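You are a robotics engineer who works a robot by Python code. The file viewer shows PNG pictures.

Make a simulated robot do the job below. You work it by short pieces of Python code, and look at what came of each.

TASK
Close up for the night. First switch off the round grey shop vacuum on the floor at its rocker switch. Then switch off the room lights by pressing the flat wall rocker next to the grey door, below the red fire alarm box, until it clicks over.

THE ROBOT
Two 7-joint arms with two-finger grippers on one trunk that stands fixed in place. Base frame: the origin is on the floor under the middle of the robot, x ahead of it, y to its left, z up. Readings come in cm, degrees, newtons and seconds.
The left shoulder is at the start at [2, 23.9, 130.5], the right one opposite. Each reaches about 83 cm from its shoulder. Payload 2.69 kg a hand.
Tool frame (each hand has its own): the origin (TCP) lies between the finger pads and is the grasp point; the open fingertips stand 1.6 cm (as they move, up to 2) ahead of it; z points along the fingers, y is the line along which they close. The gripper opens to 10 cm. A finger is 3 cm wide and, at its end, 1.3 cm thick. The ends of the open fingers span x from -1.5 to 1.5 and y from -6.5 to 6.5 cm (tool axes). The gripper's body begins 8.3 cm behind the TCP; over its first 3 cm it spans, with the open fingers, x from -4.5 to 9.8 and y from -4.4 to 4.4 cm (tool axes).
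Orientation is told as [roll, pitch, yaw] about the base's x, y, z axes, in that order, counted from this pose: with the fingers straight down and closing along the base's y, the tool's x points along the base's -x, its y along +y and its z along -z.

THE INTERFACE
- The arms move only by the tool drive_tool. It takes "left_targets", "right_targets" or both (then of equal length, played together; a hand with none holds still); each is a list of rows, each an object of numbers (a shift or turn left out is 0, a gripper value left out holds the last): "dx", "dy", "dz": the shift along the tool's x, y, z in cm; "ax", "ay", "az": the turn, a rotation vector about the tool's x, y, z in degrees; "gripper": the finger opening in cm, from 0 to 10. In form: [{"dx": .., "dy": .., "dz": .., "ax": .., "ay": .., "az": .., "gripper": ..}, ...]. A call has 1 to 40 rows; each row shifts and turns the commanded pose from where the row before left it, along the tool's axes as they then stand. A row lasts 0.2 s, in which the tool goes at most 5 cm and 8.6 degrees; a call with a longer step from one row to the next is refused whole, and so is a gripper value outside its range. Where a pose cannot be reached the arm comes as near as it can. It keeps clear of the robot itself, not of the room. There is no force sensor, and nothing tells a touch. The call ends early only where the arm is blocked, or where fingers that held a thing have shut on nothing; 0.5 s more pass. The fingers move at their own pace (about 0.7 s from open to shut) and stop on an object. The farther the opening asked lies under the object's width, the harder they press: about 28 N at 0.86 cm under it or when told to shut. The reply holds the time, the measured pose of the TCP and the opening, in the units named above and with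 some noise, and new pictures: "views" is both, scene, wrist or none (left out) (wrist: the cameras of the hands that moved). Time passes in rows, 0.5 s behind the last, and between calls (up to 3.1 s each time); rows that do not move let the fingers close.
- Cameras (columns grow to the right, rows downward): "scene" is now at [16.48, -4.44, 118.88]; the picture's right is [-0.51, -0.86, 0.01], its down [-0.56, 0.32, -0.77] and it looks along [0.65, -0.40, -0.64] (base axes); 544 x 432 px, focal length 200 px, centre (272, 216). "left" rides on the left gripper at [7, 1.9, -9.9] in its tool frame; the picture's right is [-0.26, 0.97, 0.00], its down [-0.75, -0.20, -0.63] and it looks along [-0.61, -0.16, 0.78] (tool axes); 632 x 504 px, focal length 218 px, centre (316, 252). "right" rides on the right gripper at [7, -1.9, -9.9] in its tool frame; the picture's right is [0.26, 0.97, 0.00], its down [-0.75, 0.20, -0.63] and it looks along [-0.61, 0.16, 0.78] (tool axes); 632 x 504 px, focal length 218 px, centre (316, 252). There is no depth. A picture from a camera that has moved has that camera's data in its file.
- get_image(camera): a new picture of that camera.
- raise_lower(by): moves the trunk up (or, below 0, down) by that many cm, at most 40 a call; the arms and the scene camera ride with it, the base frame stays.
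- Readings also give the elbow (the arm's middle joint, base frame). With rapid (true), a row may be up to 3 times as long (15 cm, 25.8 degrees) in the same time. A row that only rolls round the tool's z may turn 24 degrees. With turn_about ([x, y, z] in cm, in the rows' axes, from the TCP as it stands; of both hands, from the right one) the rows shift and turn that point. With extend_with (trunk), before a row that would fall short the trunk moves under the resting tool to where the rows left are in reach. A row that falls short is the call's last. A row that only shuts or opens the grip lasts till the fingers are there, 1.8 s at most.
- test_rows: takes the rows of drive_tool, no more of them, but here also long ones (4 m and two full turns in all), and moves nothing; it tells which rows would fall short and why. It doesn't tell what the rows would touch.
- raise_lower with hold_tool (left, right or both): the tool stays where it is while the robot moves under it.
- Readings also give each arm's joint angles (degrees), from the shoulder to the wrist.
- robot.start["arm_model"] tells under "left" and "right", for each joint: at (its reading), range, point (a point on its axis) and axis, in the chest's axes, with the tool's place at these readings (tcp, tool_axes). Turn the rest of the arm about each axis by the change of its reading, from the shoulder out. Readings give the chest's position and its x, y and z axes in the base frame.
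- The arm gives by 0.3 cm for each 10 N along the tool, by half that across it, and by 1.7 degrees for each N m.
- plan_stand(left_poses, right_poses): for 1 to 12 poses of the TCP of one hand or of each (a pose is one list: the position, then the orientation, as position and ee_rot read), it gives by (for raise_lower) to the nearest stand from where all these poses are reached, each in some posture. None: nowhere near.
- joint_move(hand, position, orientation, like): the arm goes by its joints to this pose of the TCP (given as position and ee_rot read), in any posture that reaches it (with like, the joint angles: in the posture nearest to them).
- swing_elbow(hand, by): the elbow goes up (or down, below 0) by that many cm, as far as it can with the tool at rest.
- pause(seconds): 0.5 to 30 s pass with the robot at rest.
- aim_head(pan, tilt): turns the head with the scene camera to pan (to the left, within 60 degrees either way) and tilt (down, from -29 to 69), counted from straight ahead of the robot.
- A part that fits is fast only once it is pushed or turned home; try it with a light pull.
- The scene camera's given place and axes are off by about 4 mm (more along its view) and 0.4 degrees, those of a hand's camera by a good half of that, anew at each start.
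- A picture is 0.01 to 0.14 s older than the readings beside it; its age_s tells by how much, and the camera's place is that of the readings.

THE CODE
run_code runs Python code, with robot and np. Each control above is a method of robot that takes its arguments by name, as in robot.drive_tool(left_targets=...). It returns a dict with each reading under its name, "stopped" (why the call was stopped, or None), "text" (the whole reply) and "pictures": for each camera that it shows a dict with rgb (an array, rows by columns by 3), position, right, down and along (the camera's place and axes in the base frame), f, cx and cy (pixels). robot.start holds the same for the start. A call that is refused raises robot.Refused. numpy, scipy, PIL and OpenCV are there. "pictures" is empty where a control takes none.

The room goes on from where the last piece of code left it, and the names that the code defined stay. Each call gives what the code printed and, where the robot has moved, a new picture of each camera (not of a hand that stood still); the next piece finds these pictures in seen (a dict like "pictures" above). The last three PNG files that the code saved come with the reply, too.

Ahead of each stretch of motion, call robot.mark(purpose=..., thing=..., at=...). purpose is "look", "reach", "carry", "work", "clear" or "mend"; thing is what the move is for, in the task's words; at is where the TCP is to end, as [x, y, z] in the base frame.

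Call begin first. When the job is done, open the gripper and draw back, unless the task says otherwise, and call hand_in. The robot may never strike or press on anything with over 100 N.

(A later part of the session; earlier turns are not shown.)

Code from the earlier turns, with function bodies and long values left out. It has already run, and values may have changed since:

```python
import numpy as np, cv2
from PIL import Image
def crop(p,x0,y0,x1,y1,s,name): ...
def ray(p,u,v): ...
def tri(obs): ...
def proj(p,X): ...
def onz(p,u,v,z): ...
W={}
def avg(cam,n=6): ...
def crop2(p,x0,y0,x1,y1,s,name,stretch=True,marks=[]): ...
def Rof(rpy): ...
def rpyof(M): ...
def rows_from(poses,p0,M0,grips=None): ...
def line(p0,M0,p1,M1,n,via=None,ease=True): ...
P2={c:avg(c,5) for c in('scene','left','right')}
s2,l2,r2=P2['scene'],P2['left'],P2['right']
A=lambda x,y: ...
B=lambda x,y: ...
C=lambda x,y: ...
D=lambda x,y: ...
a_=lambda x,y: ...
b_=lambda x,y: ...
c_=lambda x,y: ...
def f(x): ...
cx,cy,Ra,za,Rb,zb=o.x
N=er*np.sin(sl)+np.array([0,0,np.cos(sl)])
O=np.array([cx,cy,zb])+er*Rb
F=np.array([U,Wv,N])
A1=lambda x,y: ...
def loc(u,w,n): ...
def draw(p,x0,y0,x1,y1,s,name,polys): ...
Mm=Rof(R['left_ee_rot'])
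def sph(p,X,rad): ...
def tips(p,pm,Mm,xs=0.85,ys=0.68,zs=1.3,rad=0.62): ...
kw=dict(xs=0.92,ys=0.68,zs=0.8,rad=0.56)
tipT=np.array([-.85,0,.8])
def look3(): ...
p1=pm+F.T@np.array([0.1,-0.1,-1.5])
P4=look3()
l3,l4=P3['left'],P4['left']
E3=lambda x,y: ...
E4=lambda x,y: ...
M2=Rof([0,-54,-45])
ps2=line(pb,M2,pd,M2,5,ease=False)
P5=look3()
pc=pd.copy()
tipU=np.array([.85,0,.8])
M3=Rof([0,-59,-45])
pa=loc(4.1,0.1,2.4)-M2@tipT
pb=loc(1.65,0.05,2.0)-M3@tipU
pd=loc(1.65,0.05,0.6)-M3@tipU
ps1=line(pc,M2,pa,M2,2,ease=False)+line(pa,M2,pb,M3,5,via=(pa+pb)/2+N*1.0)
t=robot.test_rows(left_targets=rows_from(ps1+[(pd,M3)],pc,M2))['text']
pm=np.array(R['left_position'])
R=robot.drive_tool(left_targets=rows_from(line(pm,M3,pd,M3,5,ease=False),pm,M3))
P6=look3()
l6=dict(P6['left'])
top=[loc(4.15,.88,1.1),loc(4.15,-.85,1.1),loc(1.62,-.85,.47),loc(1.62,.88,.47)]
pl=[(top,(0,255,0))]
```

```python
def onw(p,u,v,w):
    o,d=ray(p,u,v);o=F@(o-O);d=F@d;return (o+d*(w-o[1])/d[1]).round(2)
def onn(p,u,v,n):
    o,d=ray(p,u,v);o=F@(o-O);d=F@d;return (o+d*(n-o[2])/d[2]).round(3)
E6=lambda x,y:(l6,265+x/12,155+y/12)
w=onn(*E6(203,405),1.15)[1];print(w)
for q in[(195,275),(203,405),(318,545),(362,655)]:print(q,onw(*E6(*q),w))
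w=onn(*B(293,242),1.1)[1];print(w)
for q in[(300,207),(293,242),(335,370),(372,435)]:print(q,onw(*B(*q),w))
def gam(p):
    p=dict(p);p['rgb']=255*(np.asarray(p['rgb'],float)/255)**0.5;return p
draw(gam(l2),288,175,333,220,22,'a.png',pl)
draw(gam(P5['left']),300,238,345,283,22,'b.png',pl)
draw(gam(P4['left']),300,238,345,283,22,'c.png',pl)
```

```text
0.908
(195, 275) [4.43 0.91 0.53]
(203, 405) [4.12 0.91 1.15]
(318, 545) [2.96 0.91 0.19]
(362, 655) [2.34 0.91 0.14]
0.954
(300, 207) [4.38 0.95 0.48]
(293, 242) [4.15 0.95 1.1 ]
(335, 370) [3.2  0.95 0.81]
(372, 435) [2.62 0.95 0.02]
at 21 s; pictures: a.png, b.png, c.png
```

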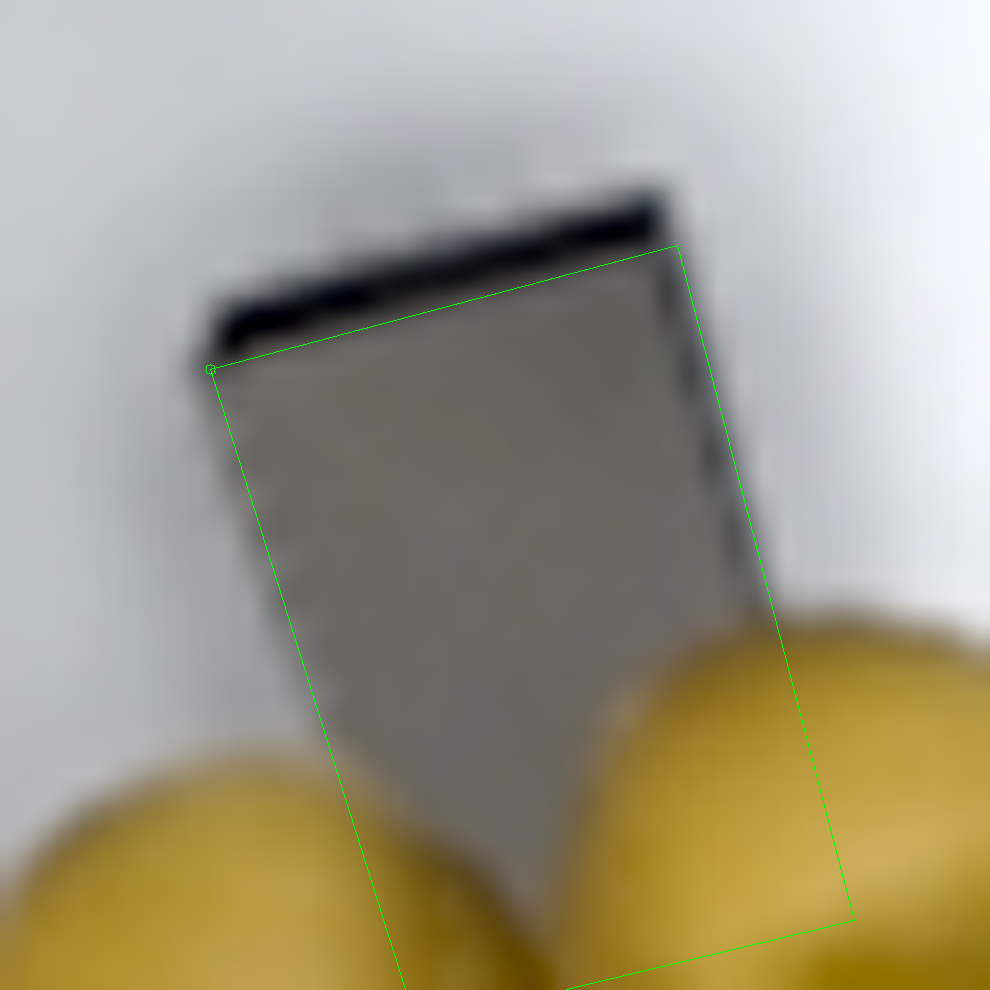

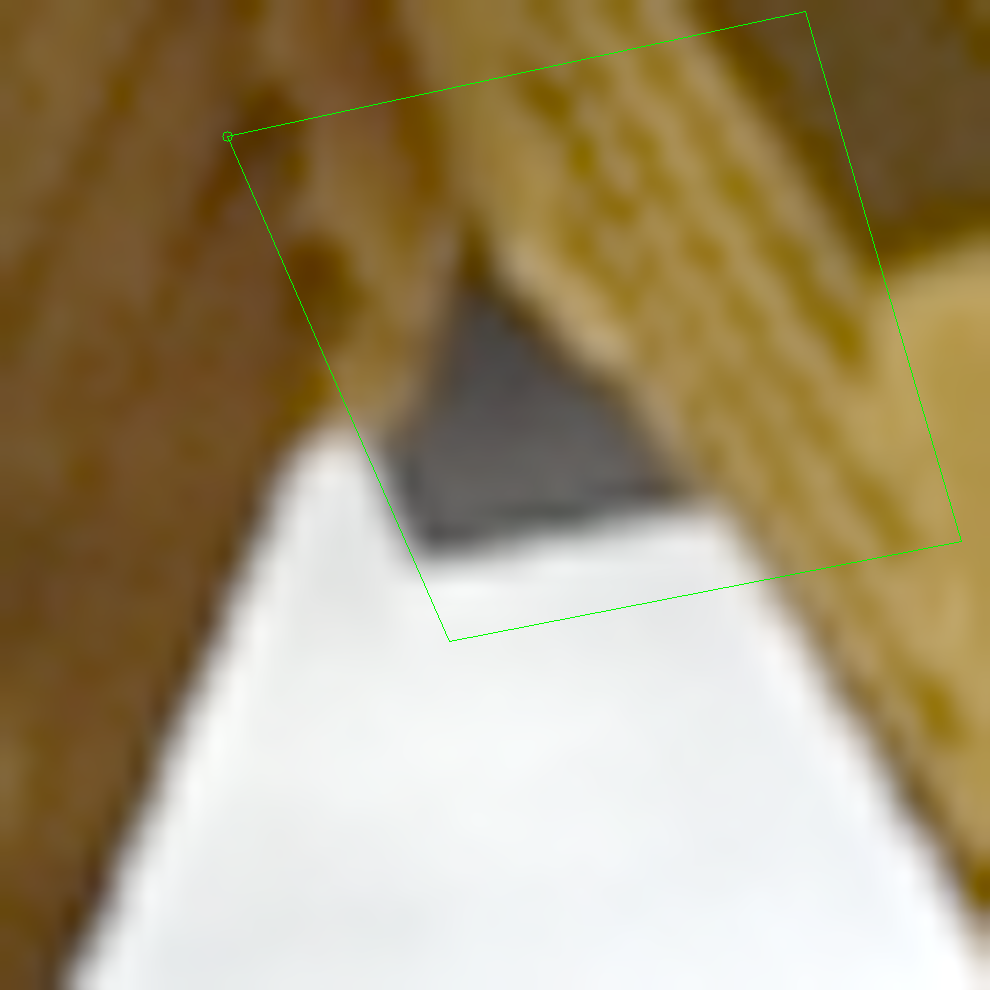

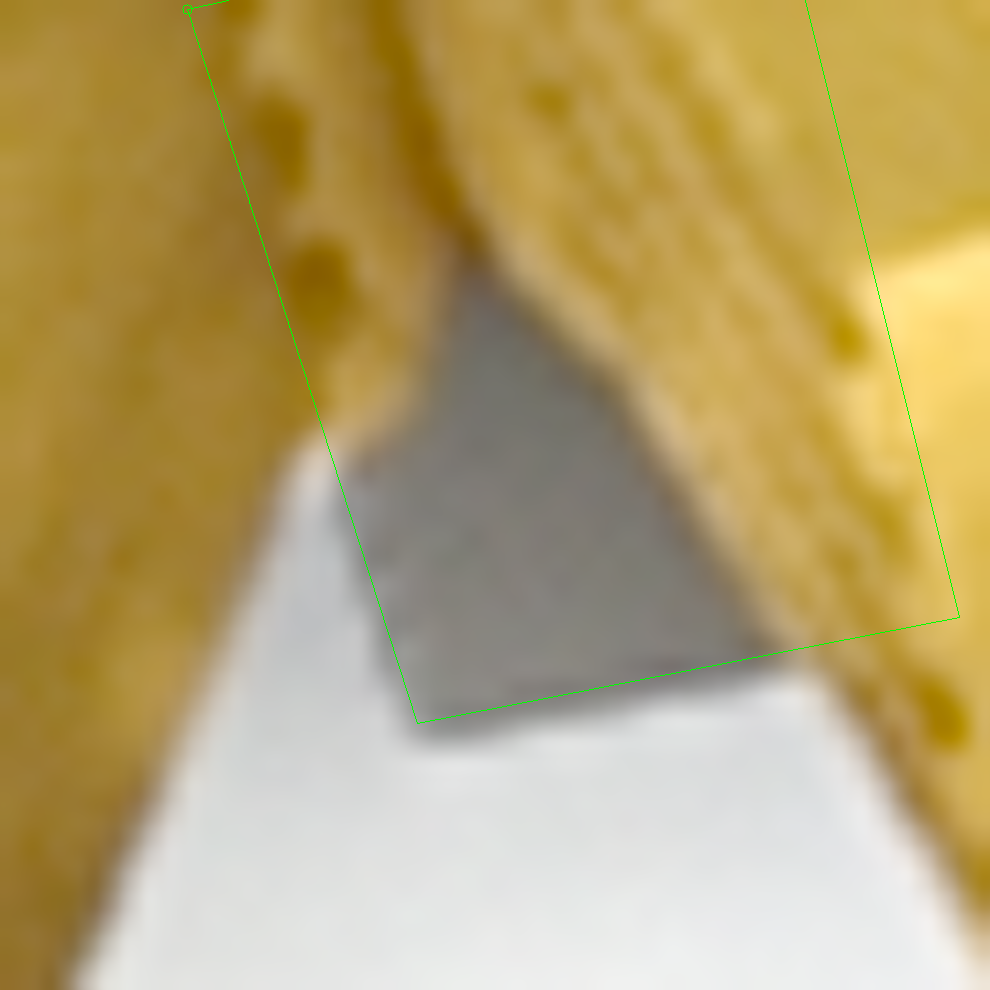

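```python
l7=avg('left',10);print(F@(l7['position']-O))
crop2(gam(l7),270,160,340,230,14,'a.png')
crop2(l7,270,160,340,230,14,'b.png')
def edge(p,y,x0,x1):
    g=np.asarray(p['rgb'],float).mean(2)[y,x0:x1];d=np.abs(np.diff(g));i=d.argmax();i0,i1=max(i-1,0),min(i+2,len(d))
    return x0+1+(np.arange(i0,i1)*d[i0:i1]).sum()/d[i0:i1].sum()
for y in range(178,210,2):
    x=edge(l7,y,275,300);print(y,round(x,2),onw(l7,x,y+.5,0.92))
print()
for y in range(171,202,2):
    x=edge(l7,y,310,332);print(y,round(x,2),onw(l7,x,y+.5,-0.88))
print()
for y in range(190,209,2):
    x=edge(l2,y,292,308);print(y,round(x,2),onw(l2,x,y+.5,0.94))
```

```text
[ 8.06910396 -1.95201428 11.30320384]
178 281.14 [4.4  0.92 0.55]
180 280.96 [4.37 0.92 0.72]
182 281.24 [4.3  0.92 0.8 ]
184 281.42 [4.24 0.92 0.91]
186 281.43 [4.19 0.92 1.04]
188 281.76 [4.12 0.92 1.12]
190 283.17 [3.96 0.92 1.01]
192 284.76 [3.78 0.92 0.87]
194 286.28 [3.6  0.92 0.73]
196 287.85 [3.41 0.92 0.58]
198 289.02 [3.25 0.92 0.5 ]
200 290.73 [3.03 0.92 0.31]
202 291.65 [2.88 0.92 0.28]
204 292.7 [2.72 0.92 0.22]
206 293.65 [2.57 0.92 0.17]
208 294.15 [2.47 0.92 0.23]

171 316.7 [ 4.2  -0.88  0.34]
173 317.06 [ 4.13 -0.88  0.42]
175 317.65 [ 4.02 -0.88  0.4 ]
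177 317.82 [ 3.99 -0.88  0.58]
179 318.63 [ 3.82 -0.88  0.45]
181 319.01 [ 3.75 -0.88  0.53]
183 319.82 [ 3.58 -0.88  0.39]
185 320.39 [ 3.46 -0.88  0.38]
187 321.1 [ 3.31 -0.88  0.29]
189 321.85 [ 3.14 -0.88  0.17]
191 322.79 [ 2.91 -0.88 -0.05]
193 323.41 [ 2.77 -0.88 -0.1 ]
195 324.07 [ 2.6  -0.88 -0.18]
197 324.85 [ 2.4  -0.88 -0.32]
199 325.65 [ 2.19 -0.88 -0.49]
201 326.05 [ 2.09 -0.88 -0.41]

190 297.2 [4.25 0.94 0.78]
192 296.71 [4.11 0.94 1.2 ]
194 297.1 [3.96 0.94 1.25]
196 297.95 [3.8  0.94 1.13]
198 298.94 [3.62 0.94 0.94]
200 299.16 [3.47 0.94 1.07]
202 300.04 [3.3  0.94 0.93]
204 300.92 [3.12 0.94 0.78]
206 301.33 [2.96 0.94 0.83]
208 302.36 [2.78 0.94 0.62]
at 21 s; pictures: a.png, b.png
```

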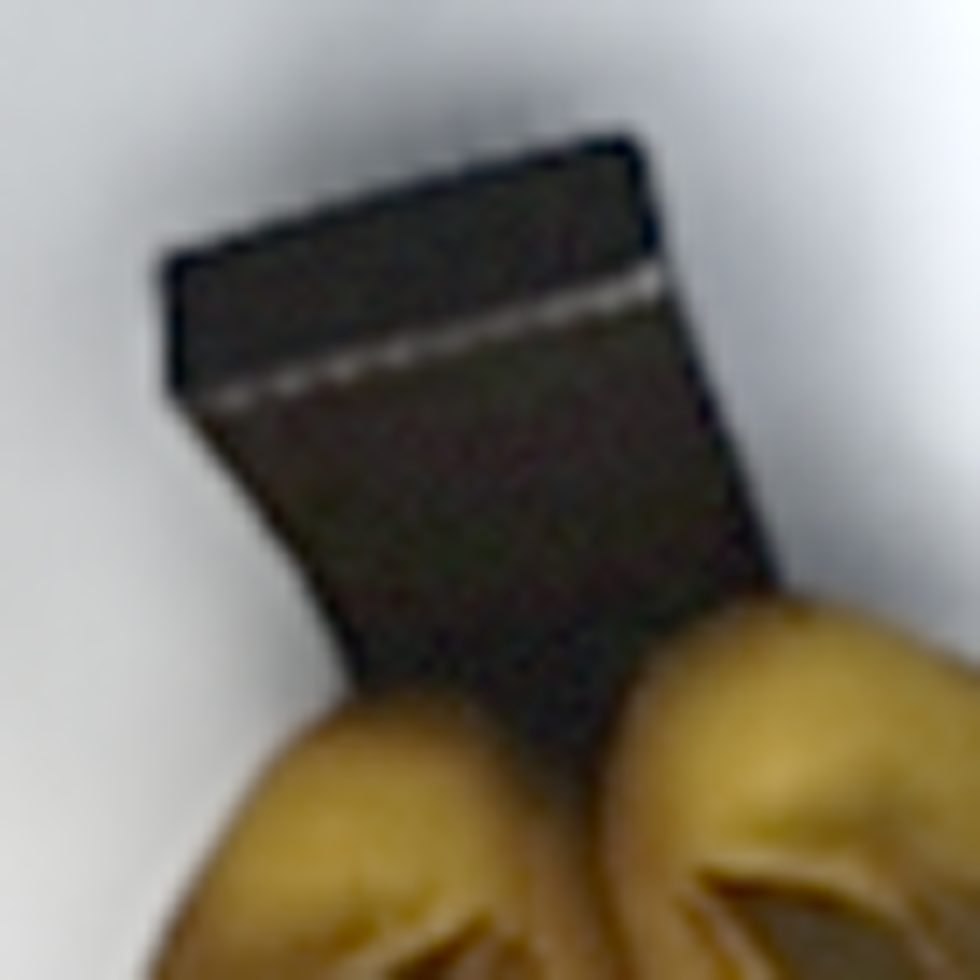

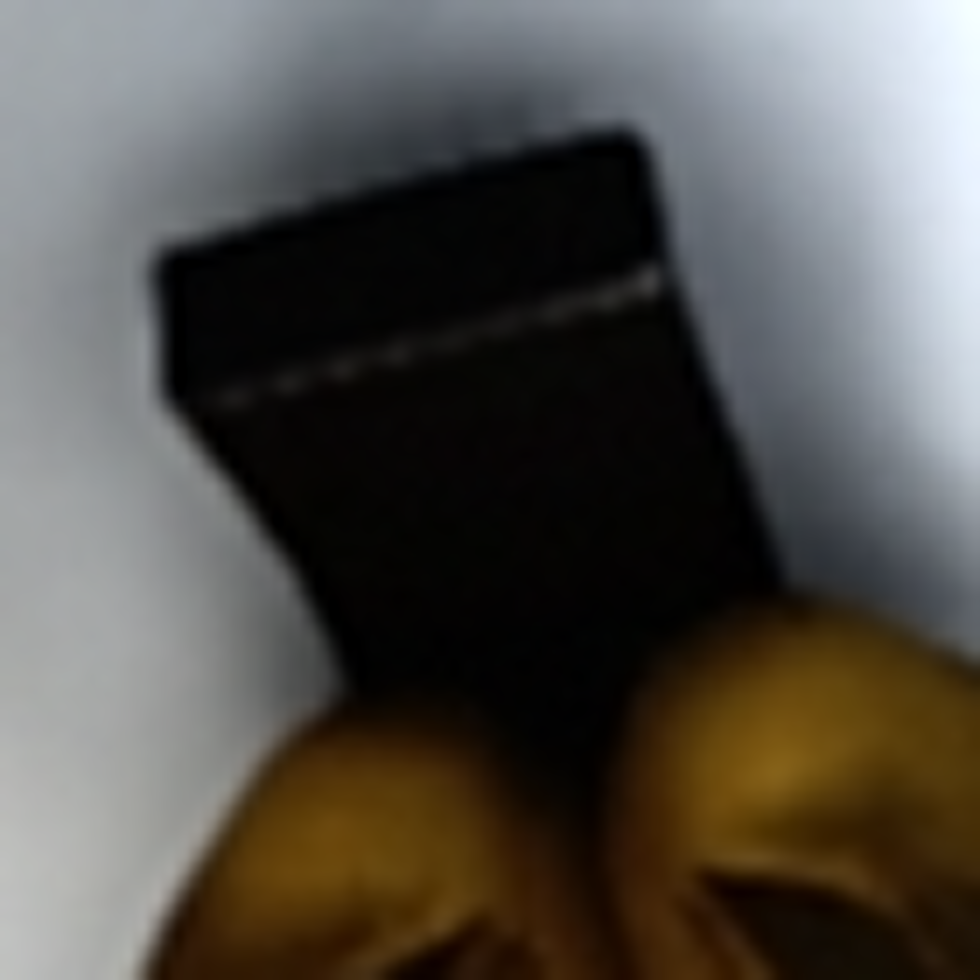

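```python
l5=P5['left']
X,e=tri([(l5,300+420/22,238+560/22),(l4,300+418/22,238+750/22),E3(480,738)]);print((F@(X-O)).round(2),e)
th=np.linspace(0,6.283,200)
circ=lambda Rr,z:[np.array([cx+Rr*np.cos(t),cy+Rr*np.sin(t),z]) for t in th]
cl=[(circ(Ra,za),(255,0,0)),(circ(Rb,zb),(255,255,0))]
draw(l7,70,0,550,330,2,'a.png',cl+pl);draw(l5,140,0,520,330,3,'b.png',cl+pl);draw(l2,170,40,480,330,3,'c.png',cl+pl)
```

```text
[ 1.18  1.09 -0.54] [0.03, 0.05, 0.05]
at 21 s; pictures: a.png, b.png, c.png
```

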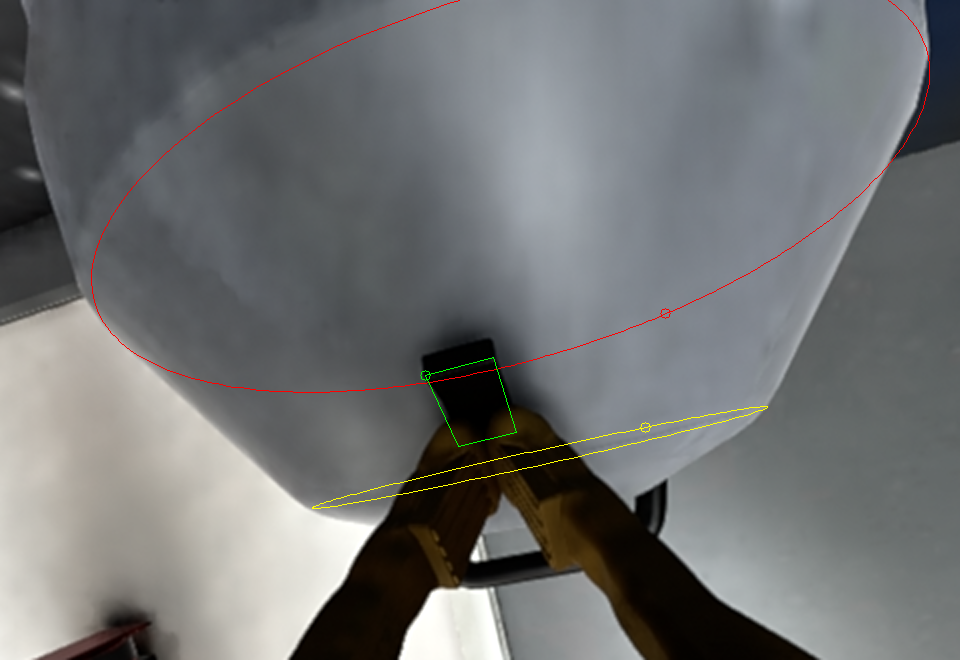

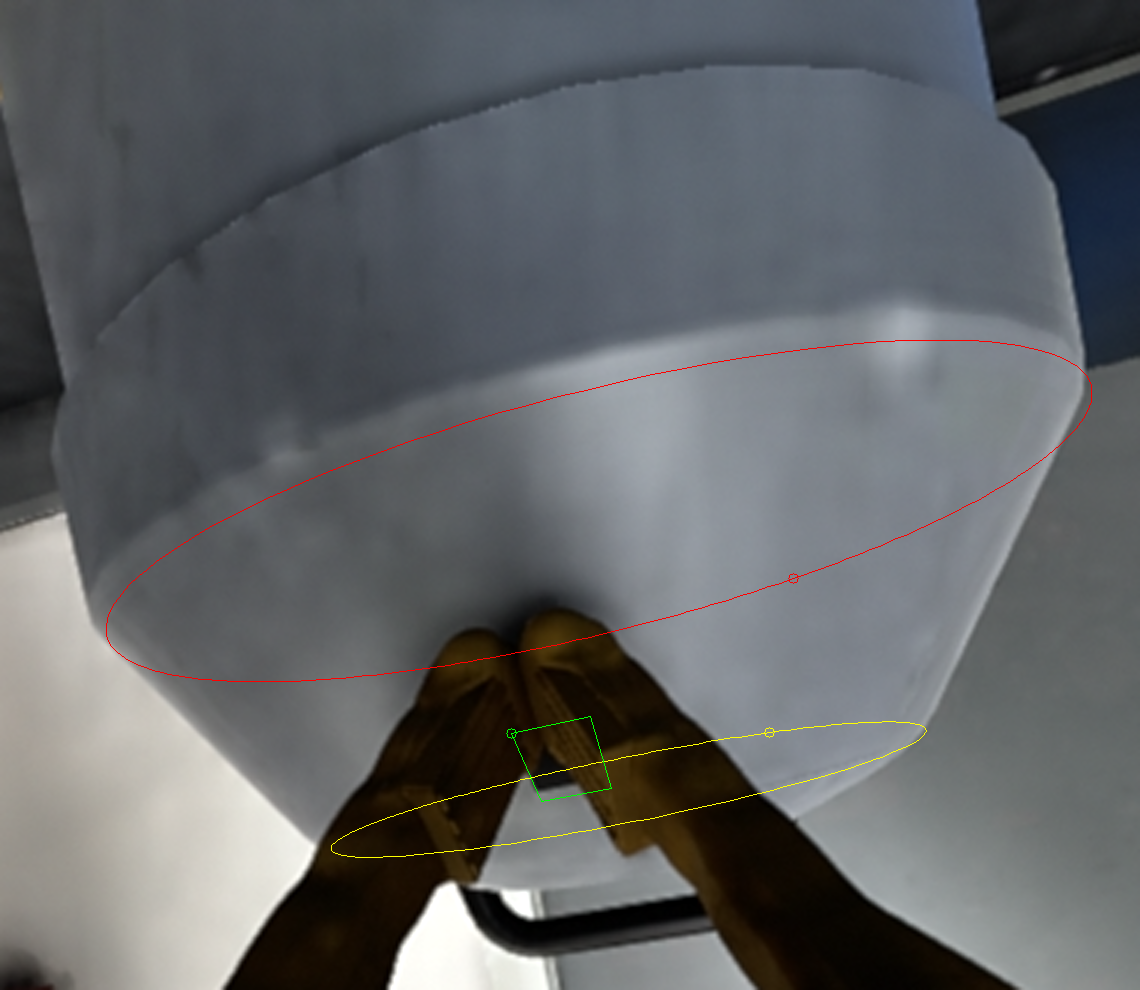

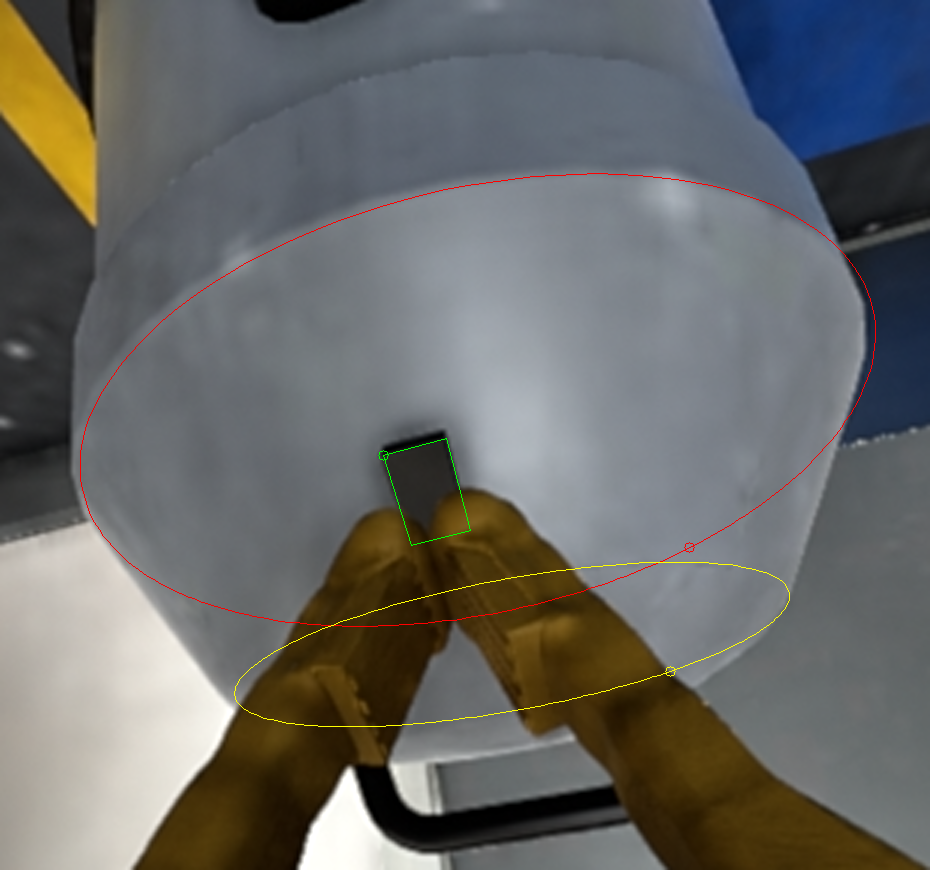

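```python
pc=pd.copy();pe=np.array([43.77,6.56,45.34])
ps=line(pc,M3,pe,Mm,6,via=pc+N*3.5)
robot.mark(purpose="clear",thing="shop vacuum's rocker switch",at=pe.tolist())
R=robot.drive_tool(left_targets=rows_from(ps,pc,M3));print(R['left_position'],R['left_ee_rot'],R['stopped'])
P7={c:avg(c,4) for c in('scene','left','right')}
def side(c,box,s,name,Pa,Pb,g=False):
    f_=gam if g else (lambda p:p)
    crop2(f_(Pa[c]),*box,s,'t1.jpg');crop2(f_(Pb[c]),*box,s,'t2.jpg')
    Image.fromarray(np.hstack([np.array(Image.open('t1.jpg')),np.array(Image.open('t2.jpg'))])).save(name)
side('scene',(148,272,178,302),22,'a.png',P2,P7);side('left',(285,172,340,227),12,'b.png',P2,P7,True);side('right',(458,182,488,212),22,'c.png',P2,P7)
```

```text
[43.56, 6.48, 45.29] [-0.2, -35.4, -44.7] None
at 23 s; pictures: scene, left, a.png, b.png, c.png
```

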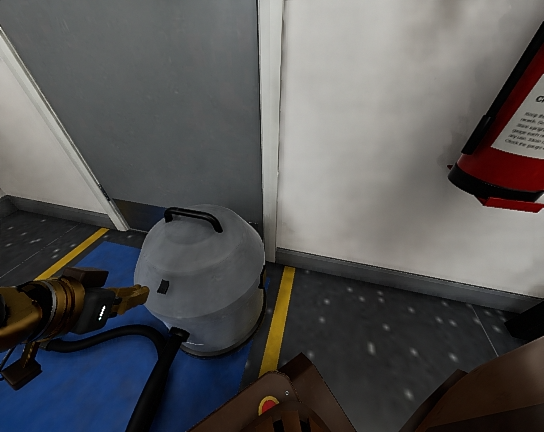

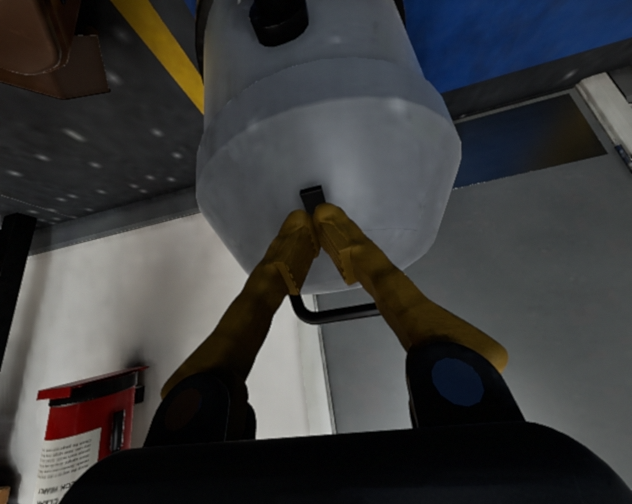

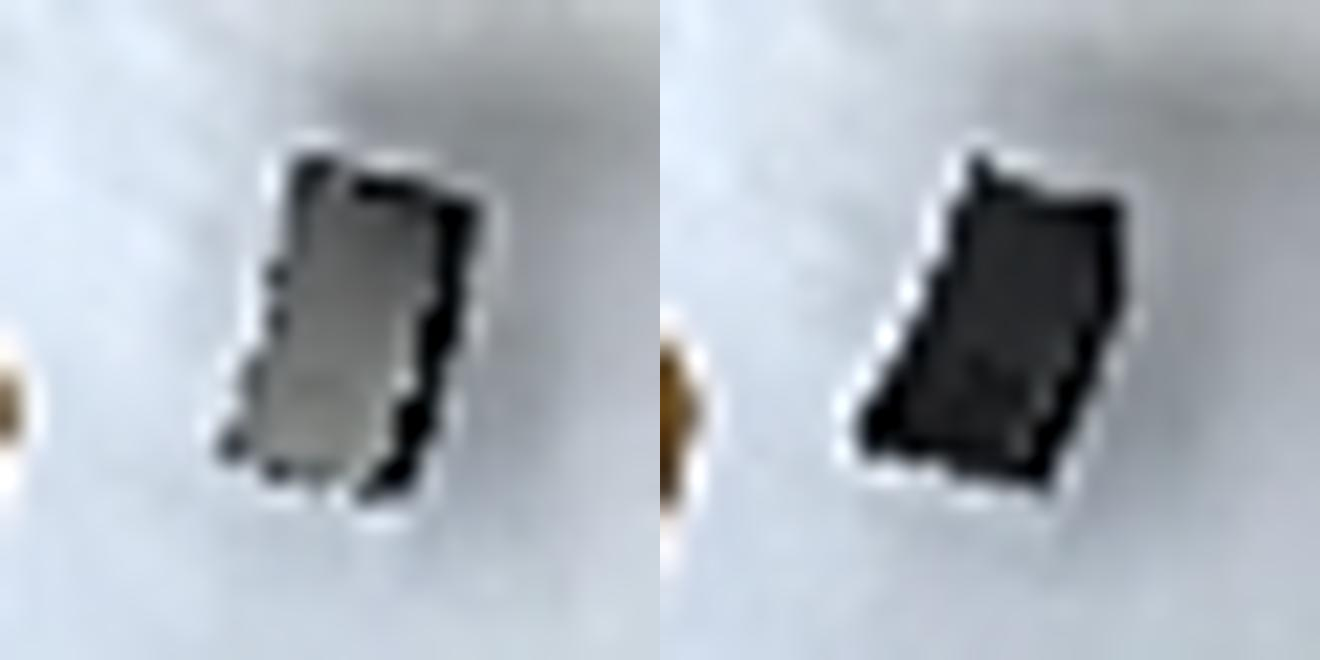

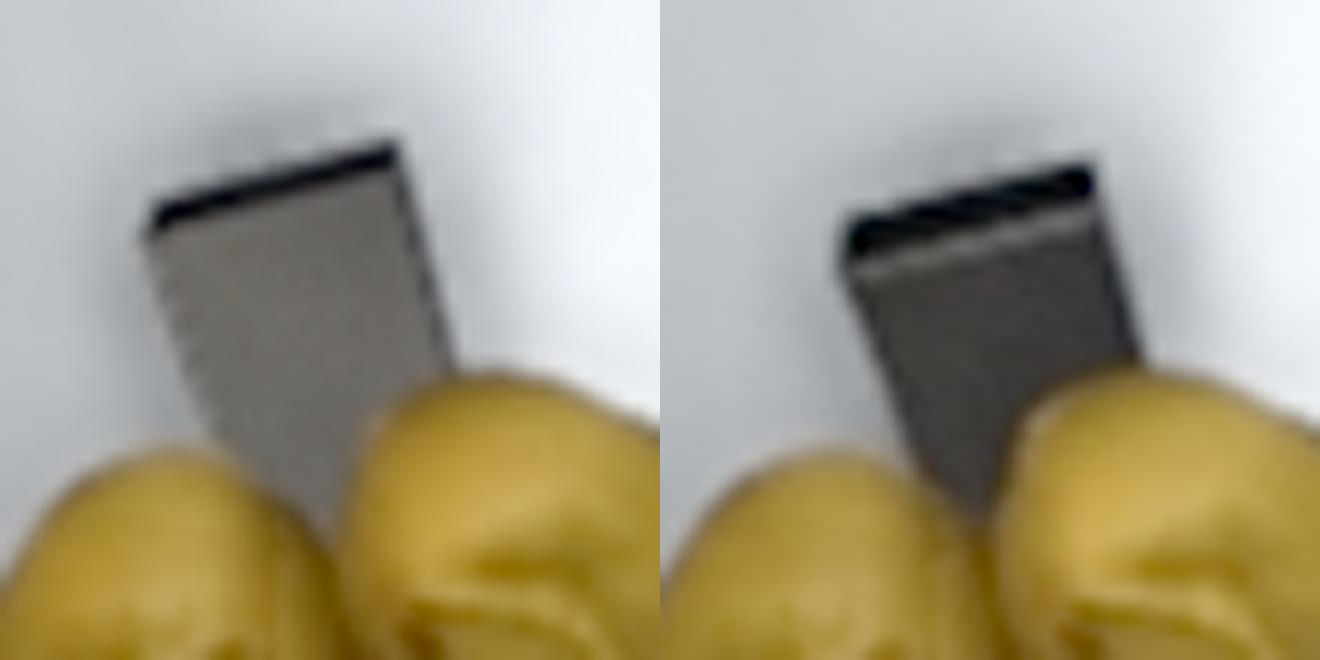

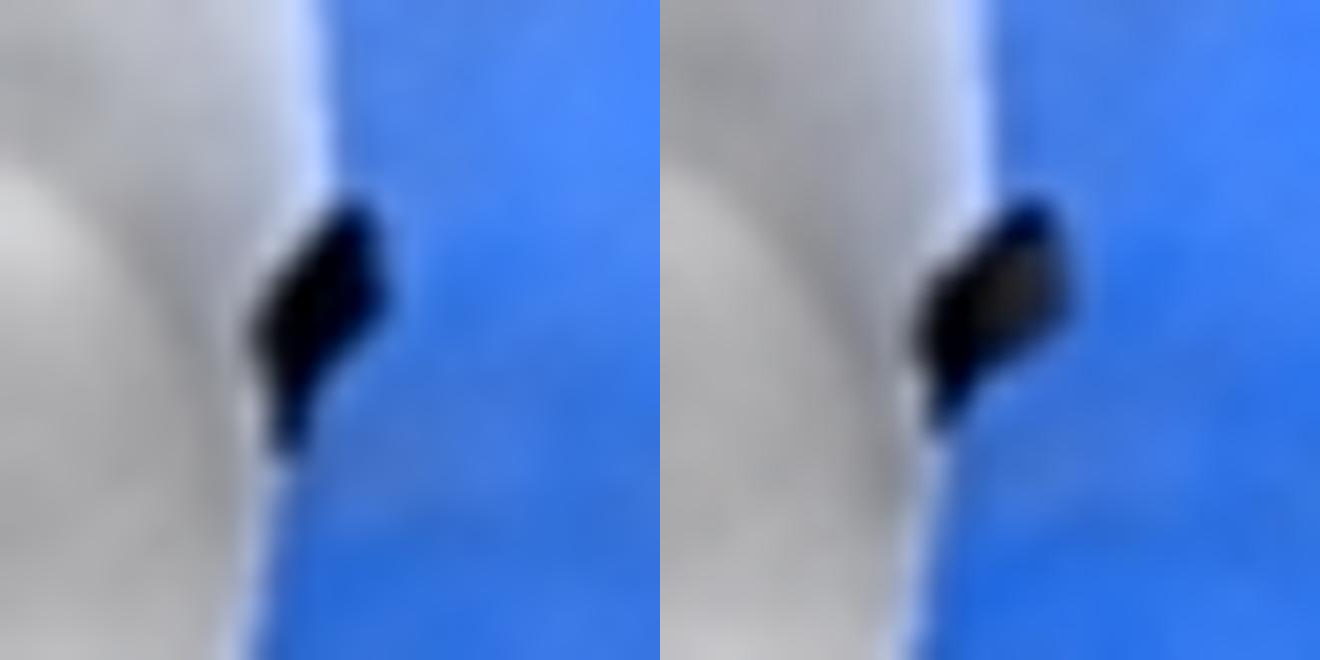

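```python
robot.mark(purpose="reach",thing="flat wall rocker",at=[39.4,-44.5,127.9])
R=robot.raise_lower(by=40);print(R['stopped'])
robot.mark(purpose="look",thing="flat wall rocker",at=list(map(float,R['right_position'])))
R=robot.aim_head(pan=-42,tilt=8);print(R['text'])
```

```text
None
clock: 29.9
left_position: [43.75, 6.52, 85.34]
left_ee_rot: [0.3, -35.3, -45.5]
left_opening: 0.0
left_joint angles: [26.7, 32.4, 118.8, 103.5, -151.4, -54.0, 15.5]
left_elbow: [16.04, 38.74, 105.72]
right_position: [39.4, -44.5, 127.75]
right_ee_rot: [0.2, 0.1, -0.1]
right_opening: 9.98
right_joint angles: [165.4, 11.3, -27.5, 99.6, -2.6, -61.6, -28.2]
right_elbow: [12.53, -31.56, 160.33]
trunk travel left (down, up): [-53.2, 15.8]
chest position: [2.22, -0.08, 130.52]
chest axes: [[0.9999, 0.0, -0.0172], [0.0, 1.0, 0.0], [0.0172, 0.0, 0.9999]]
head pan, tilt: [-42.0, 8.0]
at 30 s; pictures: scene, right, left
```

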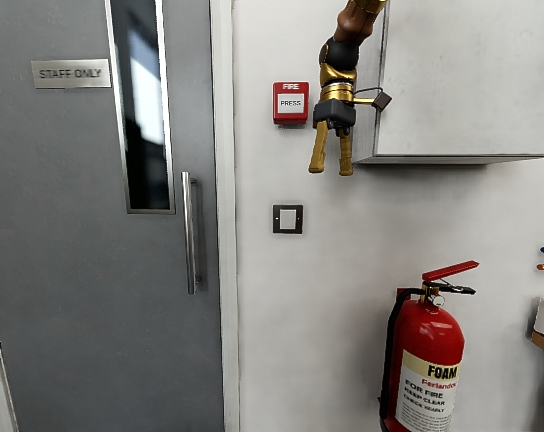

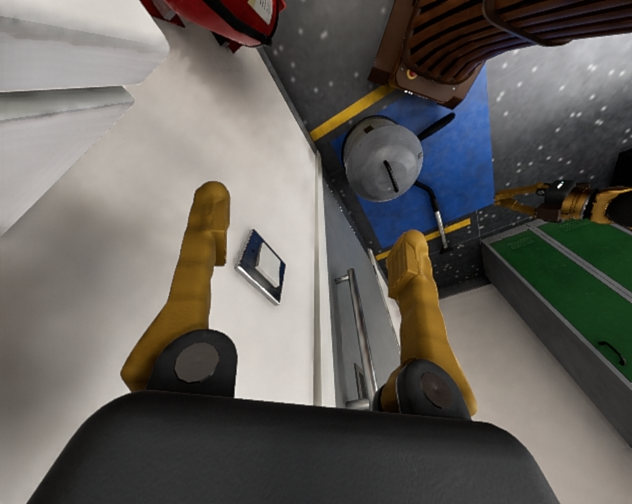

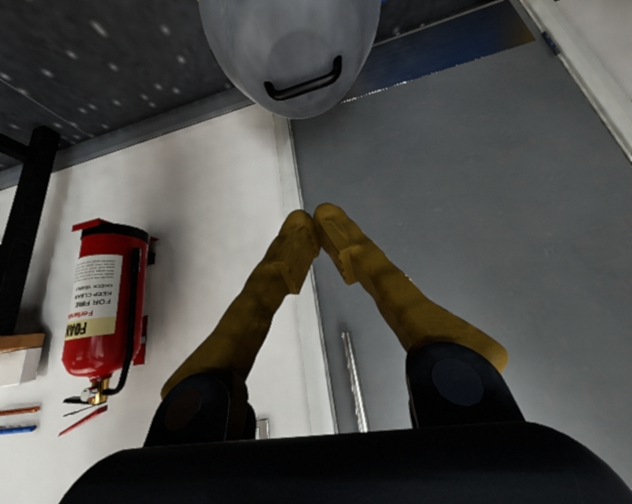

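```python
P8={c:avg(c,4) for c in('scene','right')};s8,r8=P8['scene'],P8['right']
nW=np.array([.7071,-.7071,0]);tW=np.array([-.7071,-.7071,0])
def wl(X):return np.round([X@nW,X@tW,X[2]],2)
for o_ in([(s8,374,156),(r8,170,52)],[(s8,353,164),(r8,135,100)]):
    X,e=tri(o_);print(X,e,wl(X))
def onwall(p,u,v,d0):
    o,d=ray(p,u,v);return o+d*(d0-o@nW)/(d@nW)
X=onwall(s8,353,164,73.3);print('cab back',wl(X),'front',wl(onz(s8,374,156,X[2])),'alarm bottom',wl(onwall(s8,290,125,70)))
for k in W:print(k,wl(W[k]))
print('tcp',wl(np.array(R['right_position'])),'shoulder',wl(np.array([2,-24,130.5])))
crop2(s8,268,200,308,240,22,'a.png');crop2(r8,225,220,295,310,11,'b.png');crop2(s8,260,0,460,200,5,'c.png')
```

```text
[ 33.15 -50.   130.15] [0.5, 0.5] [ 58.8   11.91 130.15]
[ 36.18 -51.04 128.97] [2.12, 2.12] [ 61.67  10.51 128.97]
cab back [ 73.3   12.13 129.99] front [ 58.24  11.14 129.99] alarm bottom [ 70.    -5.41 139.22]
pTL [ 72.66  -9.25 118.59]
pTR [ 72.54  -0.84 118.72]
pBL [ 72.55  -9.25 110.48]
pBR [ 72.53  -0.83 110.5 ]
rTL [ 71.34  -7.19 117.33]
rTR [ 71.39  -2.84 117.37]
rBL [ 71.91  -7.23 111.86]
rBR [ 71.96  -2.81 111.85]
tcp [ 59.33   3.61 127.75] shoulder [ 18.38  15.56 130.5 ]
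at 30 s; pictures: a.png, b.png, c.png
```

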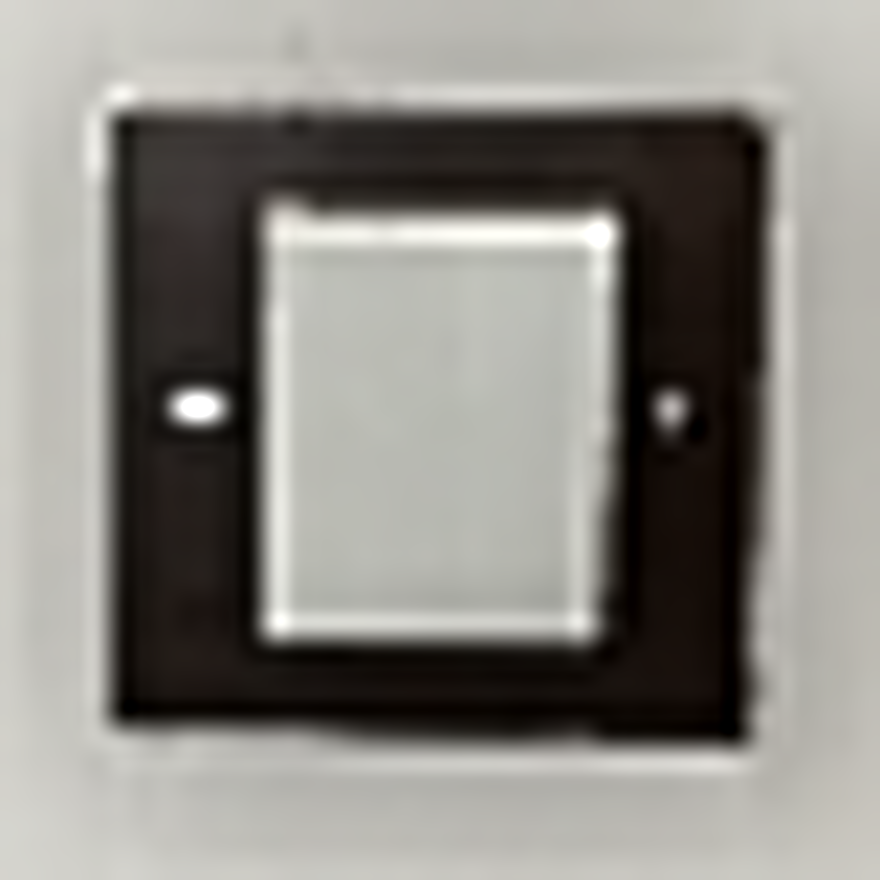

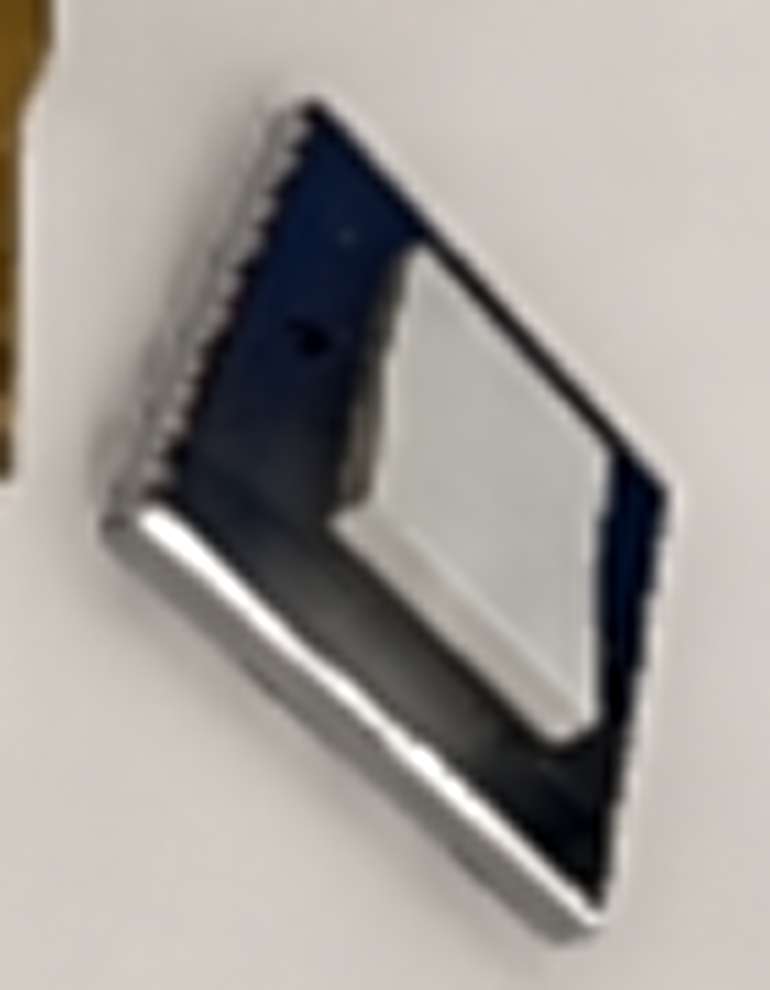

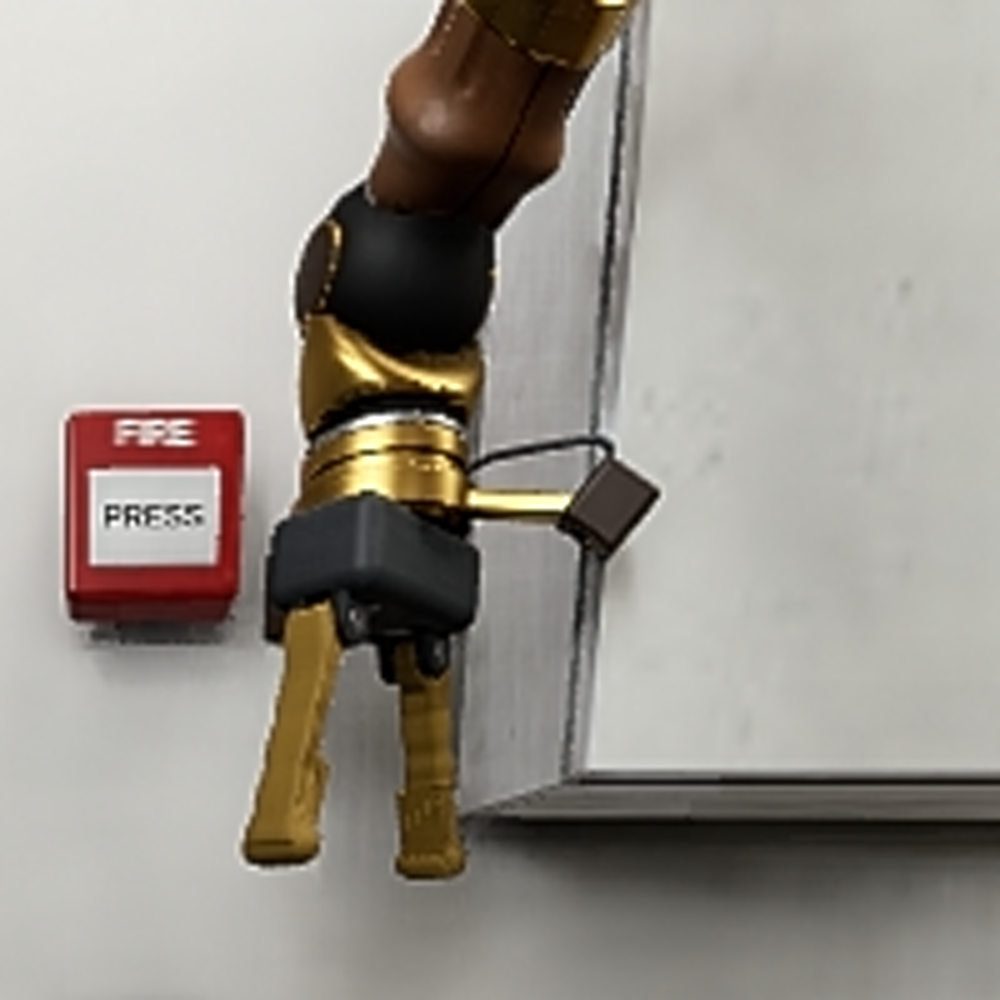

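```python
def wp(n,t,z):return nW*n+tW*t+np.array([0,0,z])
MR=Rof([0,-70,-45]);pr=np.array(R['right_position']);Mr=Rof(R['right_ee_rot'])
ps_=wp(67.9,-5.0,116.6)-MR@tipT;pe=wp(71.8,-5.0,116.6)-MR@tipT
ps=line(pr,Mr,ps_,MR,14,via=wp(59,-4,118))
rows=rows_from(ps,pr,Mr,[0]*14)
t=robot.test_rows(right_targets=rows_from(ps+[(pe,MR)],pr,Mr))['text'];print(t)
assert 'every row' in t
robot.mark(purpose="reach",thing="flat wall rocker",at=ps_.tolist())
R=robot.drive_tool(right_targets=rows);print(R['text'],ps_)
P9={c:avg(c,3) for c in('scene','right')};s9,r9=P9['scene'],P9['right']
pm=np.array(R['right_position']);Mm_=Rof(R['right_ee_rot'])
wpl=[([W[k] for k in('pTL','pTR','pBR','pBL')],(255,0,0)),([W[k] for k in('rTL','rTR','rBR','rBL')],(0,255,0))]
draw(s9,255,185,335,255,12,'a.png',wpl+tips(s9,pm,Mm_,**kw));draw(r9,230,100,410,280,5,'b.png',wpl+tips(r9,pm,Mm_,**kw))
```

```text
every row is in reach
clock: 34.0
left_position: [43.74, 6.44, 85.26]
left_ee_rot: [0.3, -35.3, -45.5]
left_opening: 0.0
left_joint angles: [26.7, 32.4, 118.8, 103.6, -151.4, -54.1, 15.5]
left_elbow: [16.04, 38.74, 105.72]
right_position: [50.61, -43.67, 116.31]
right_ee_rot: [0.8, -70.1, -45.4]
right_opening: 0.01
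right_joint angles: [134.0, -9.3, -18.8, 124.6, 34.4, 49.4, 11.2]
right_elbow: [27.07, -19.5, 150.61]
right joints allow a turn about the tool's z of: [240.0, -20.0]
trunk travel left (down, up): [-53.2, 15.8]
chest position: [2.22, -0.07, 130.52]
chest axes: [[0.9999, 0.0, -0.0172], [0.0, 1.0, 0.0], [0.0172, 0.0, 0.9999]]
head pan, tilt: [-42.0, 8.0] [ 50.81045153 -43.73945153 116.07487739]
at 34 s; pictures: scene, right, a.png, b.png
```

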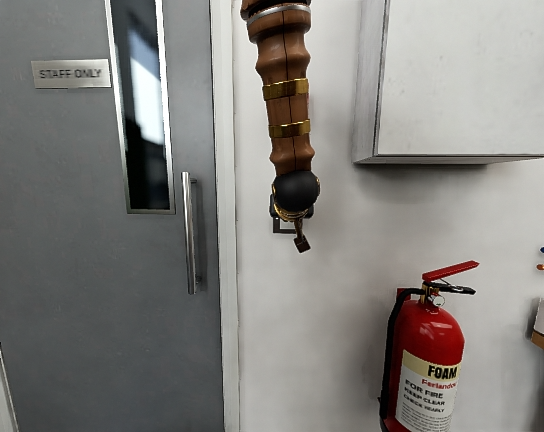

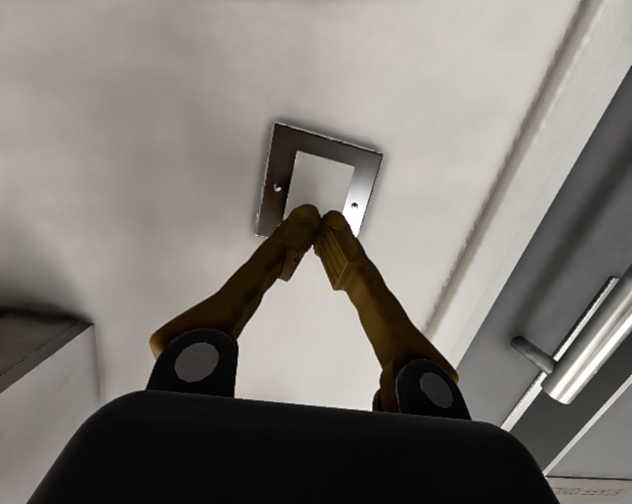

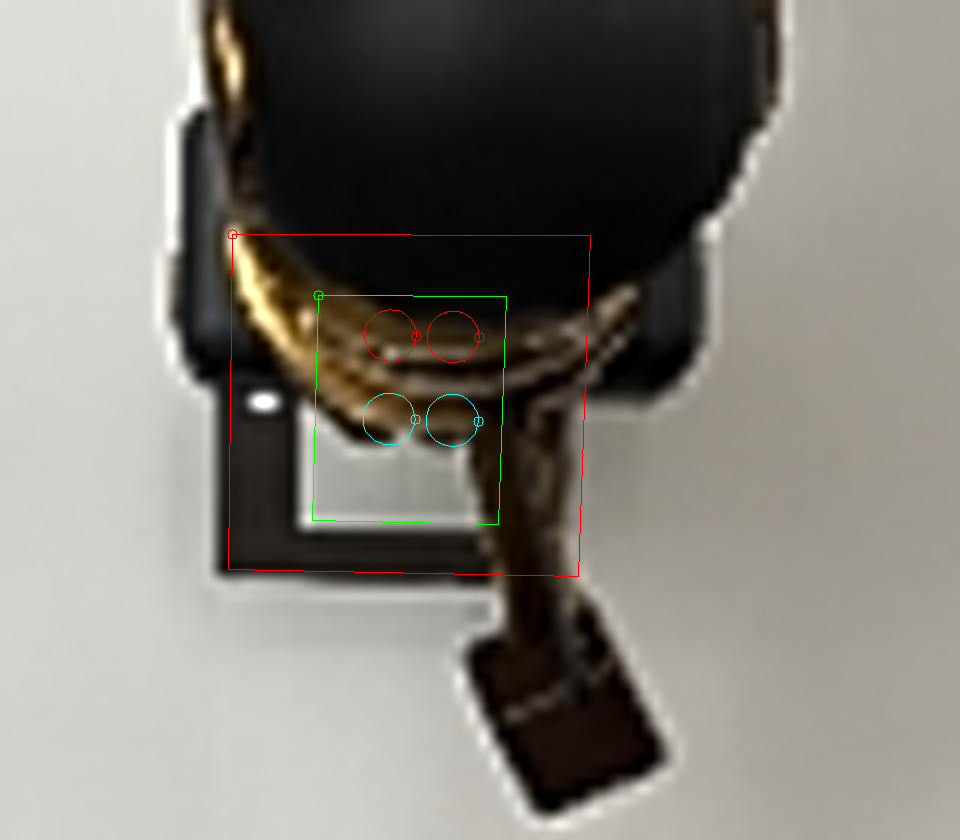

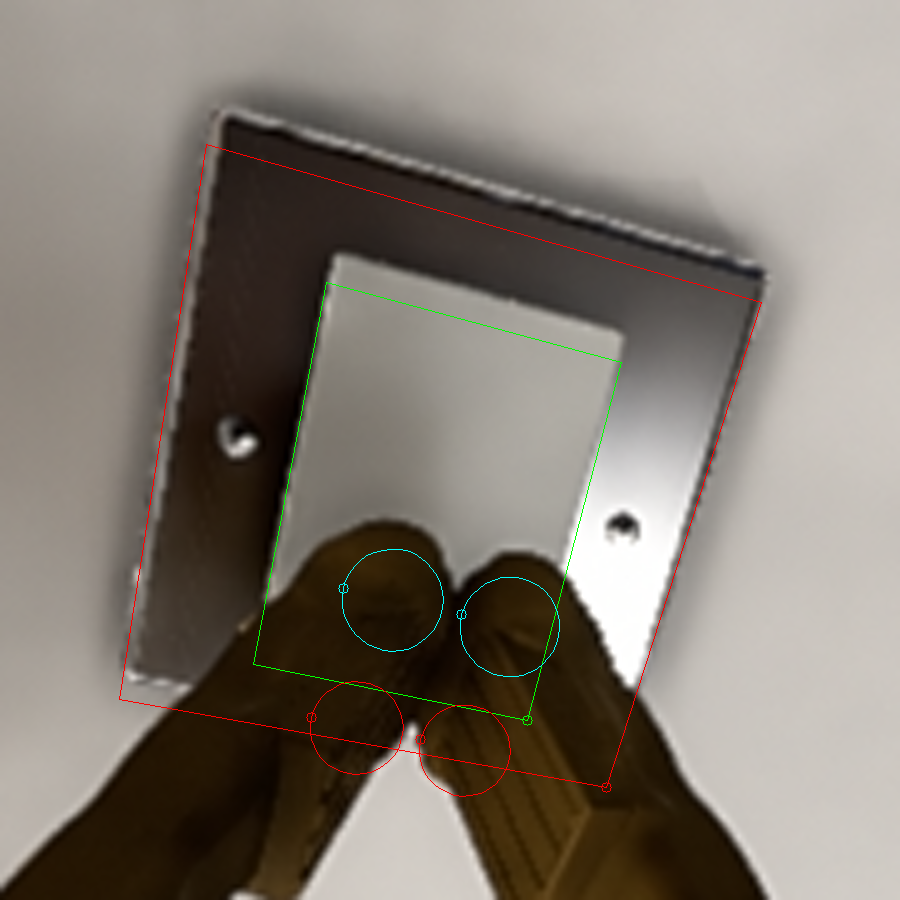

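```python
H=lambda x,y:(r9,230+x/5,100+y/5);G8=lambda x,y:(r8,225+x/11,220+y/11)
for k,o_ in {'pBR':[H(224,112),G8(312,98)],'pBL':[H(767,272),G8(668,490)],'pTR':[H(128,675),G8(148,515)],'rBR':[H(335,253),G8(418,245)],'rBL':[H(625,333),G8(612,455)],'screw':[H(237,438),G8(310,338)]}.items():
    X,e=tri(o_);print(k,wl(X),e)
print('tip',wl(pm+Mm_@tipT),'cam',wl(r9['position']))
```

```text
pBR [ 72.76  -0.86 109.96] [0.11, 0.11]
pBL [ 72.65  -9.18 110.02] [0.06, 0.06]
pTR [ 72.73  -0.84 118.31] [0.07, 0.07]
rBR [ 72.15  -2.79 111.41] [0.06, 0.06]
rBL [ 72.09  -7.19 111.43] [0.03, 0.03]
screw [ 72.47  -1.89 114.23] [0.07, 0.07]
tip [ 67.71  -4.91 116.84] cam [ 55.15  -2.98 112.99]
at 34 s; pictures: none, as the robot has not moved
```

```python
pts_=[(69.0,116.6),(70.0,116.45),(70.5,116.4),(70.9,116.4),(71.25,116.4),(71.6,116.4)]
ps=[(wp(n,-5.0,z)-Mm_@tipT,Mm_) for n,z in pts_]
robot.mark(purpose="work",thing="flat wall rocker",at=ps[-1][0].tolist())
R=robot.drive_tool(right_targets=rows_from(ps,pm,Mm_));print(R['right_position'],R['right_ee_rot'],R['stopped'])
print('tip',wl(np.array(R['right_position'])+Rof(R['right_ee_rot'])@tipT))
r10=avg('right',4);draw(gam(r10),210,90,430,310,4,'b.png',wpl)
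```

```text
[53.17, -46.24, 116.0] [0.7, -69.8, -45.4] None
tip [ 71.34  -4.9  116.52]
at 36 s; pictures: scene, right, b.png
```

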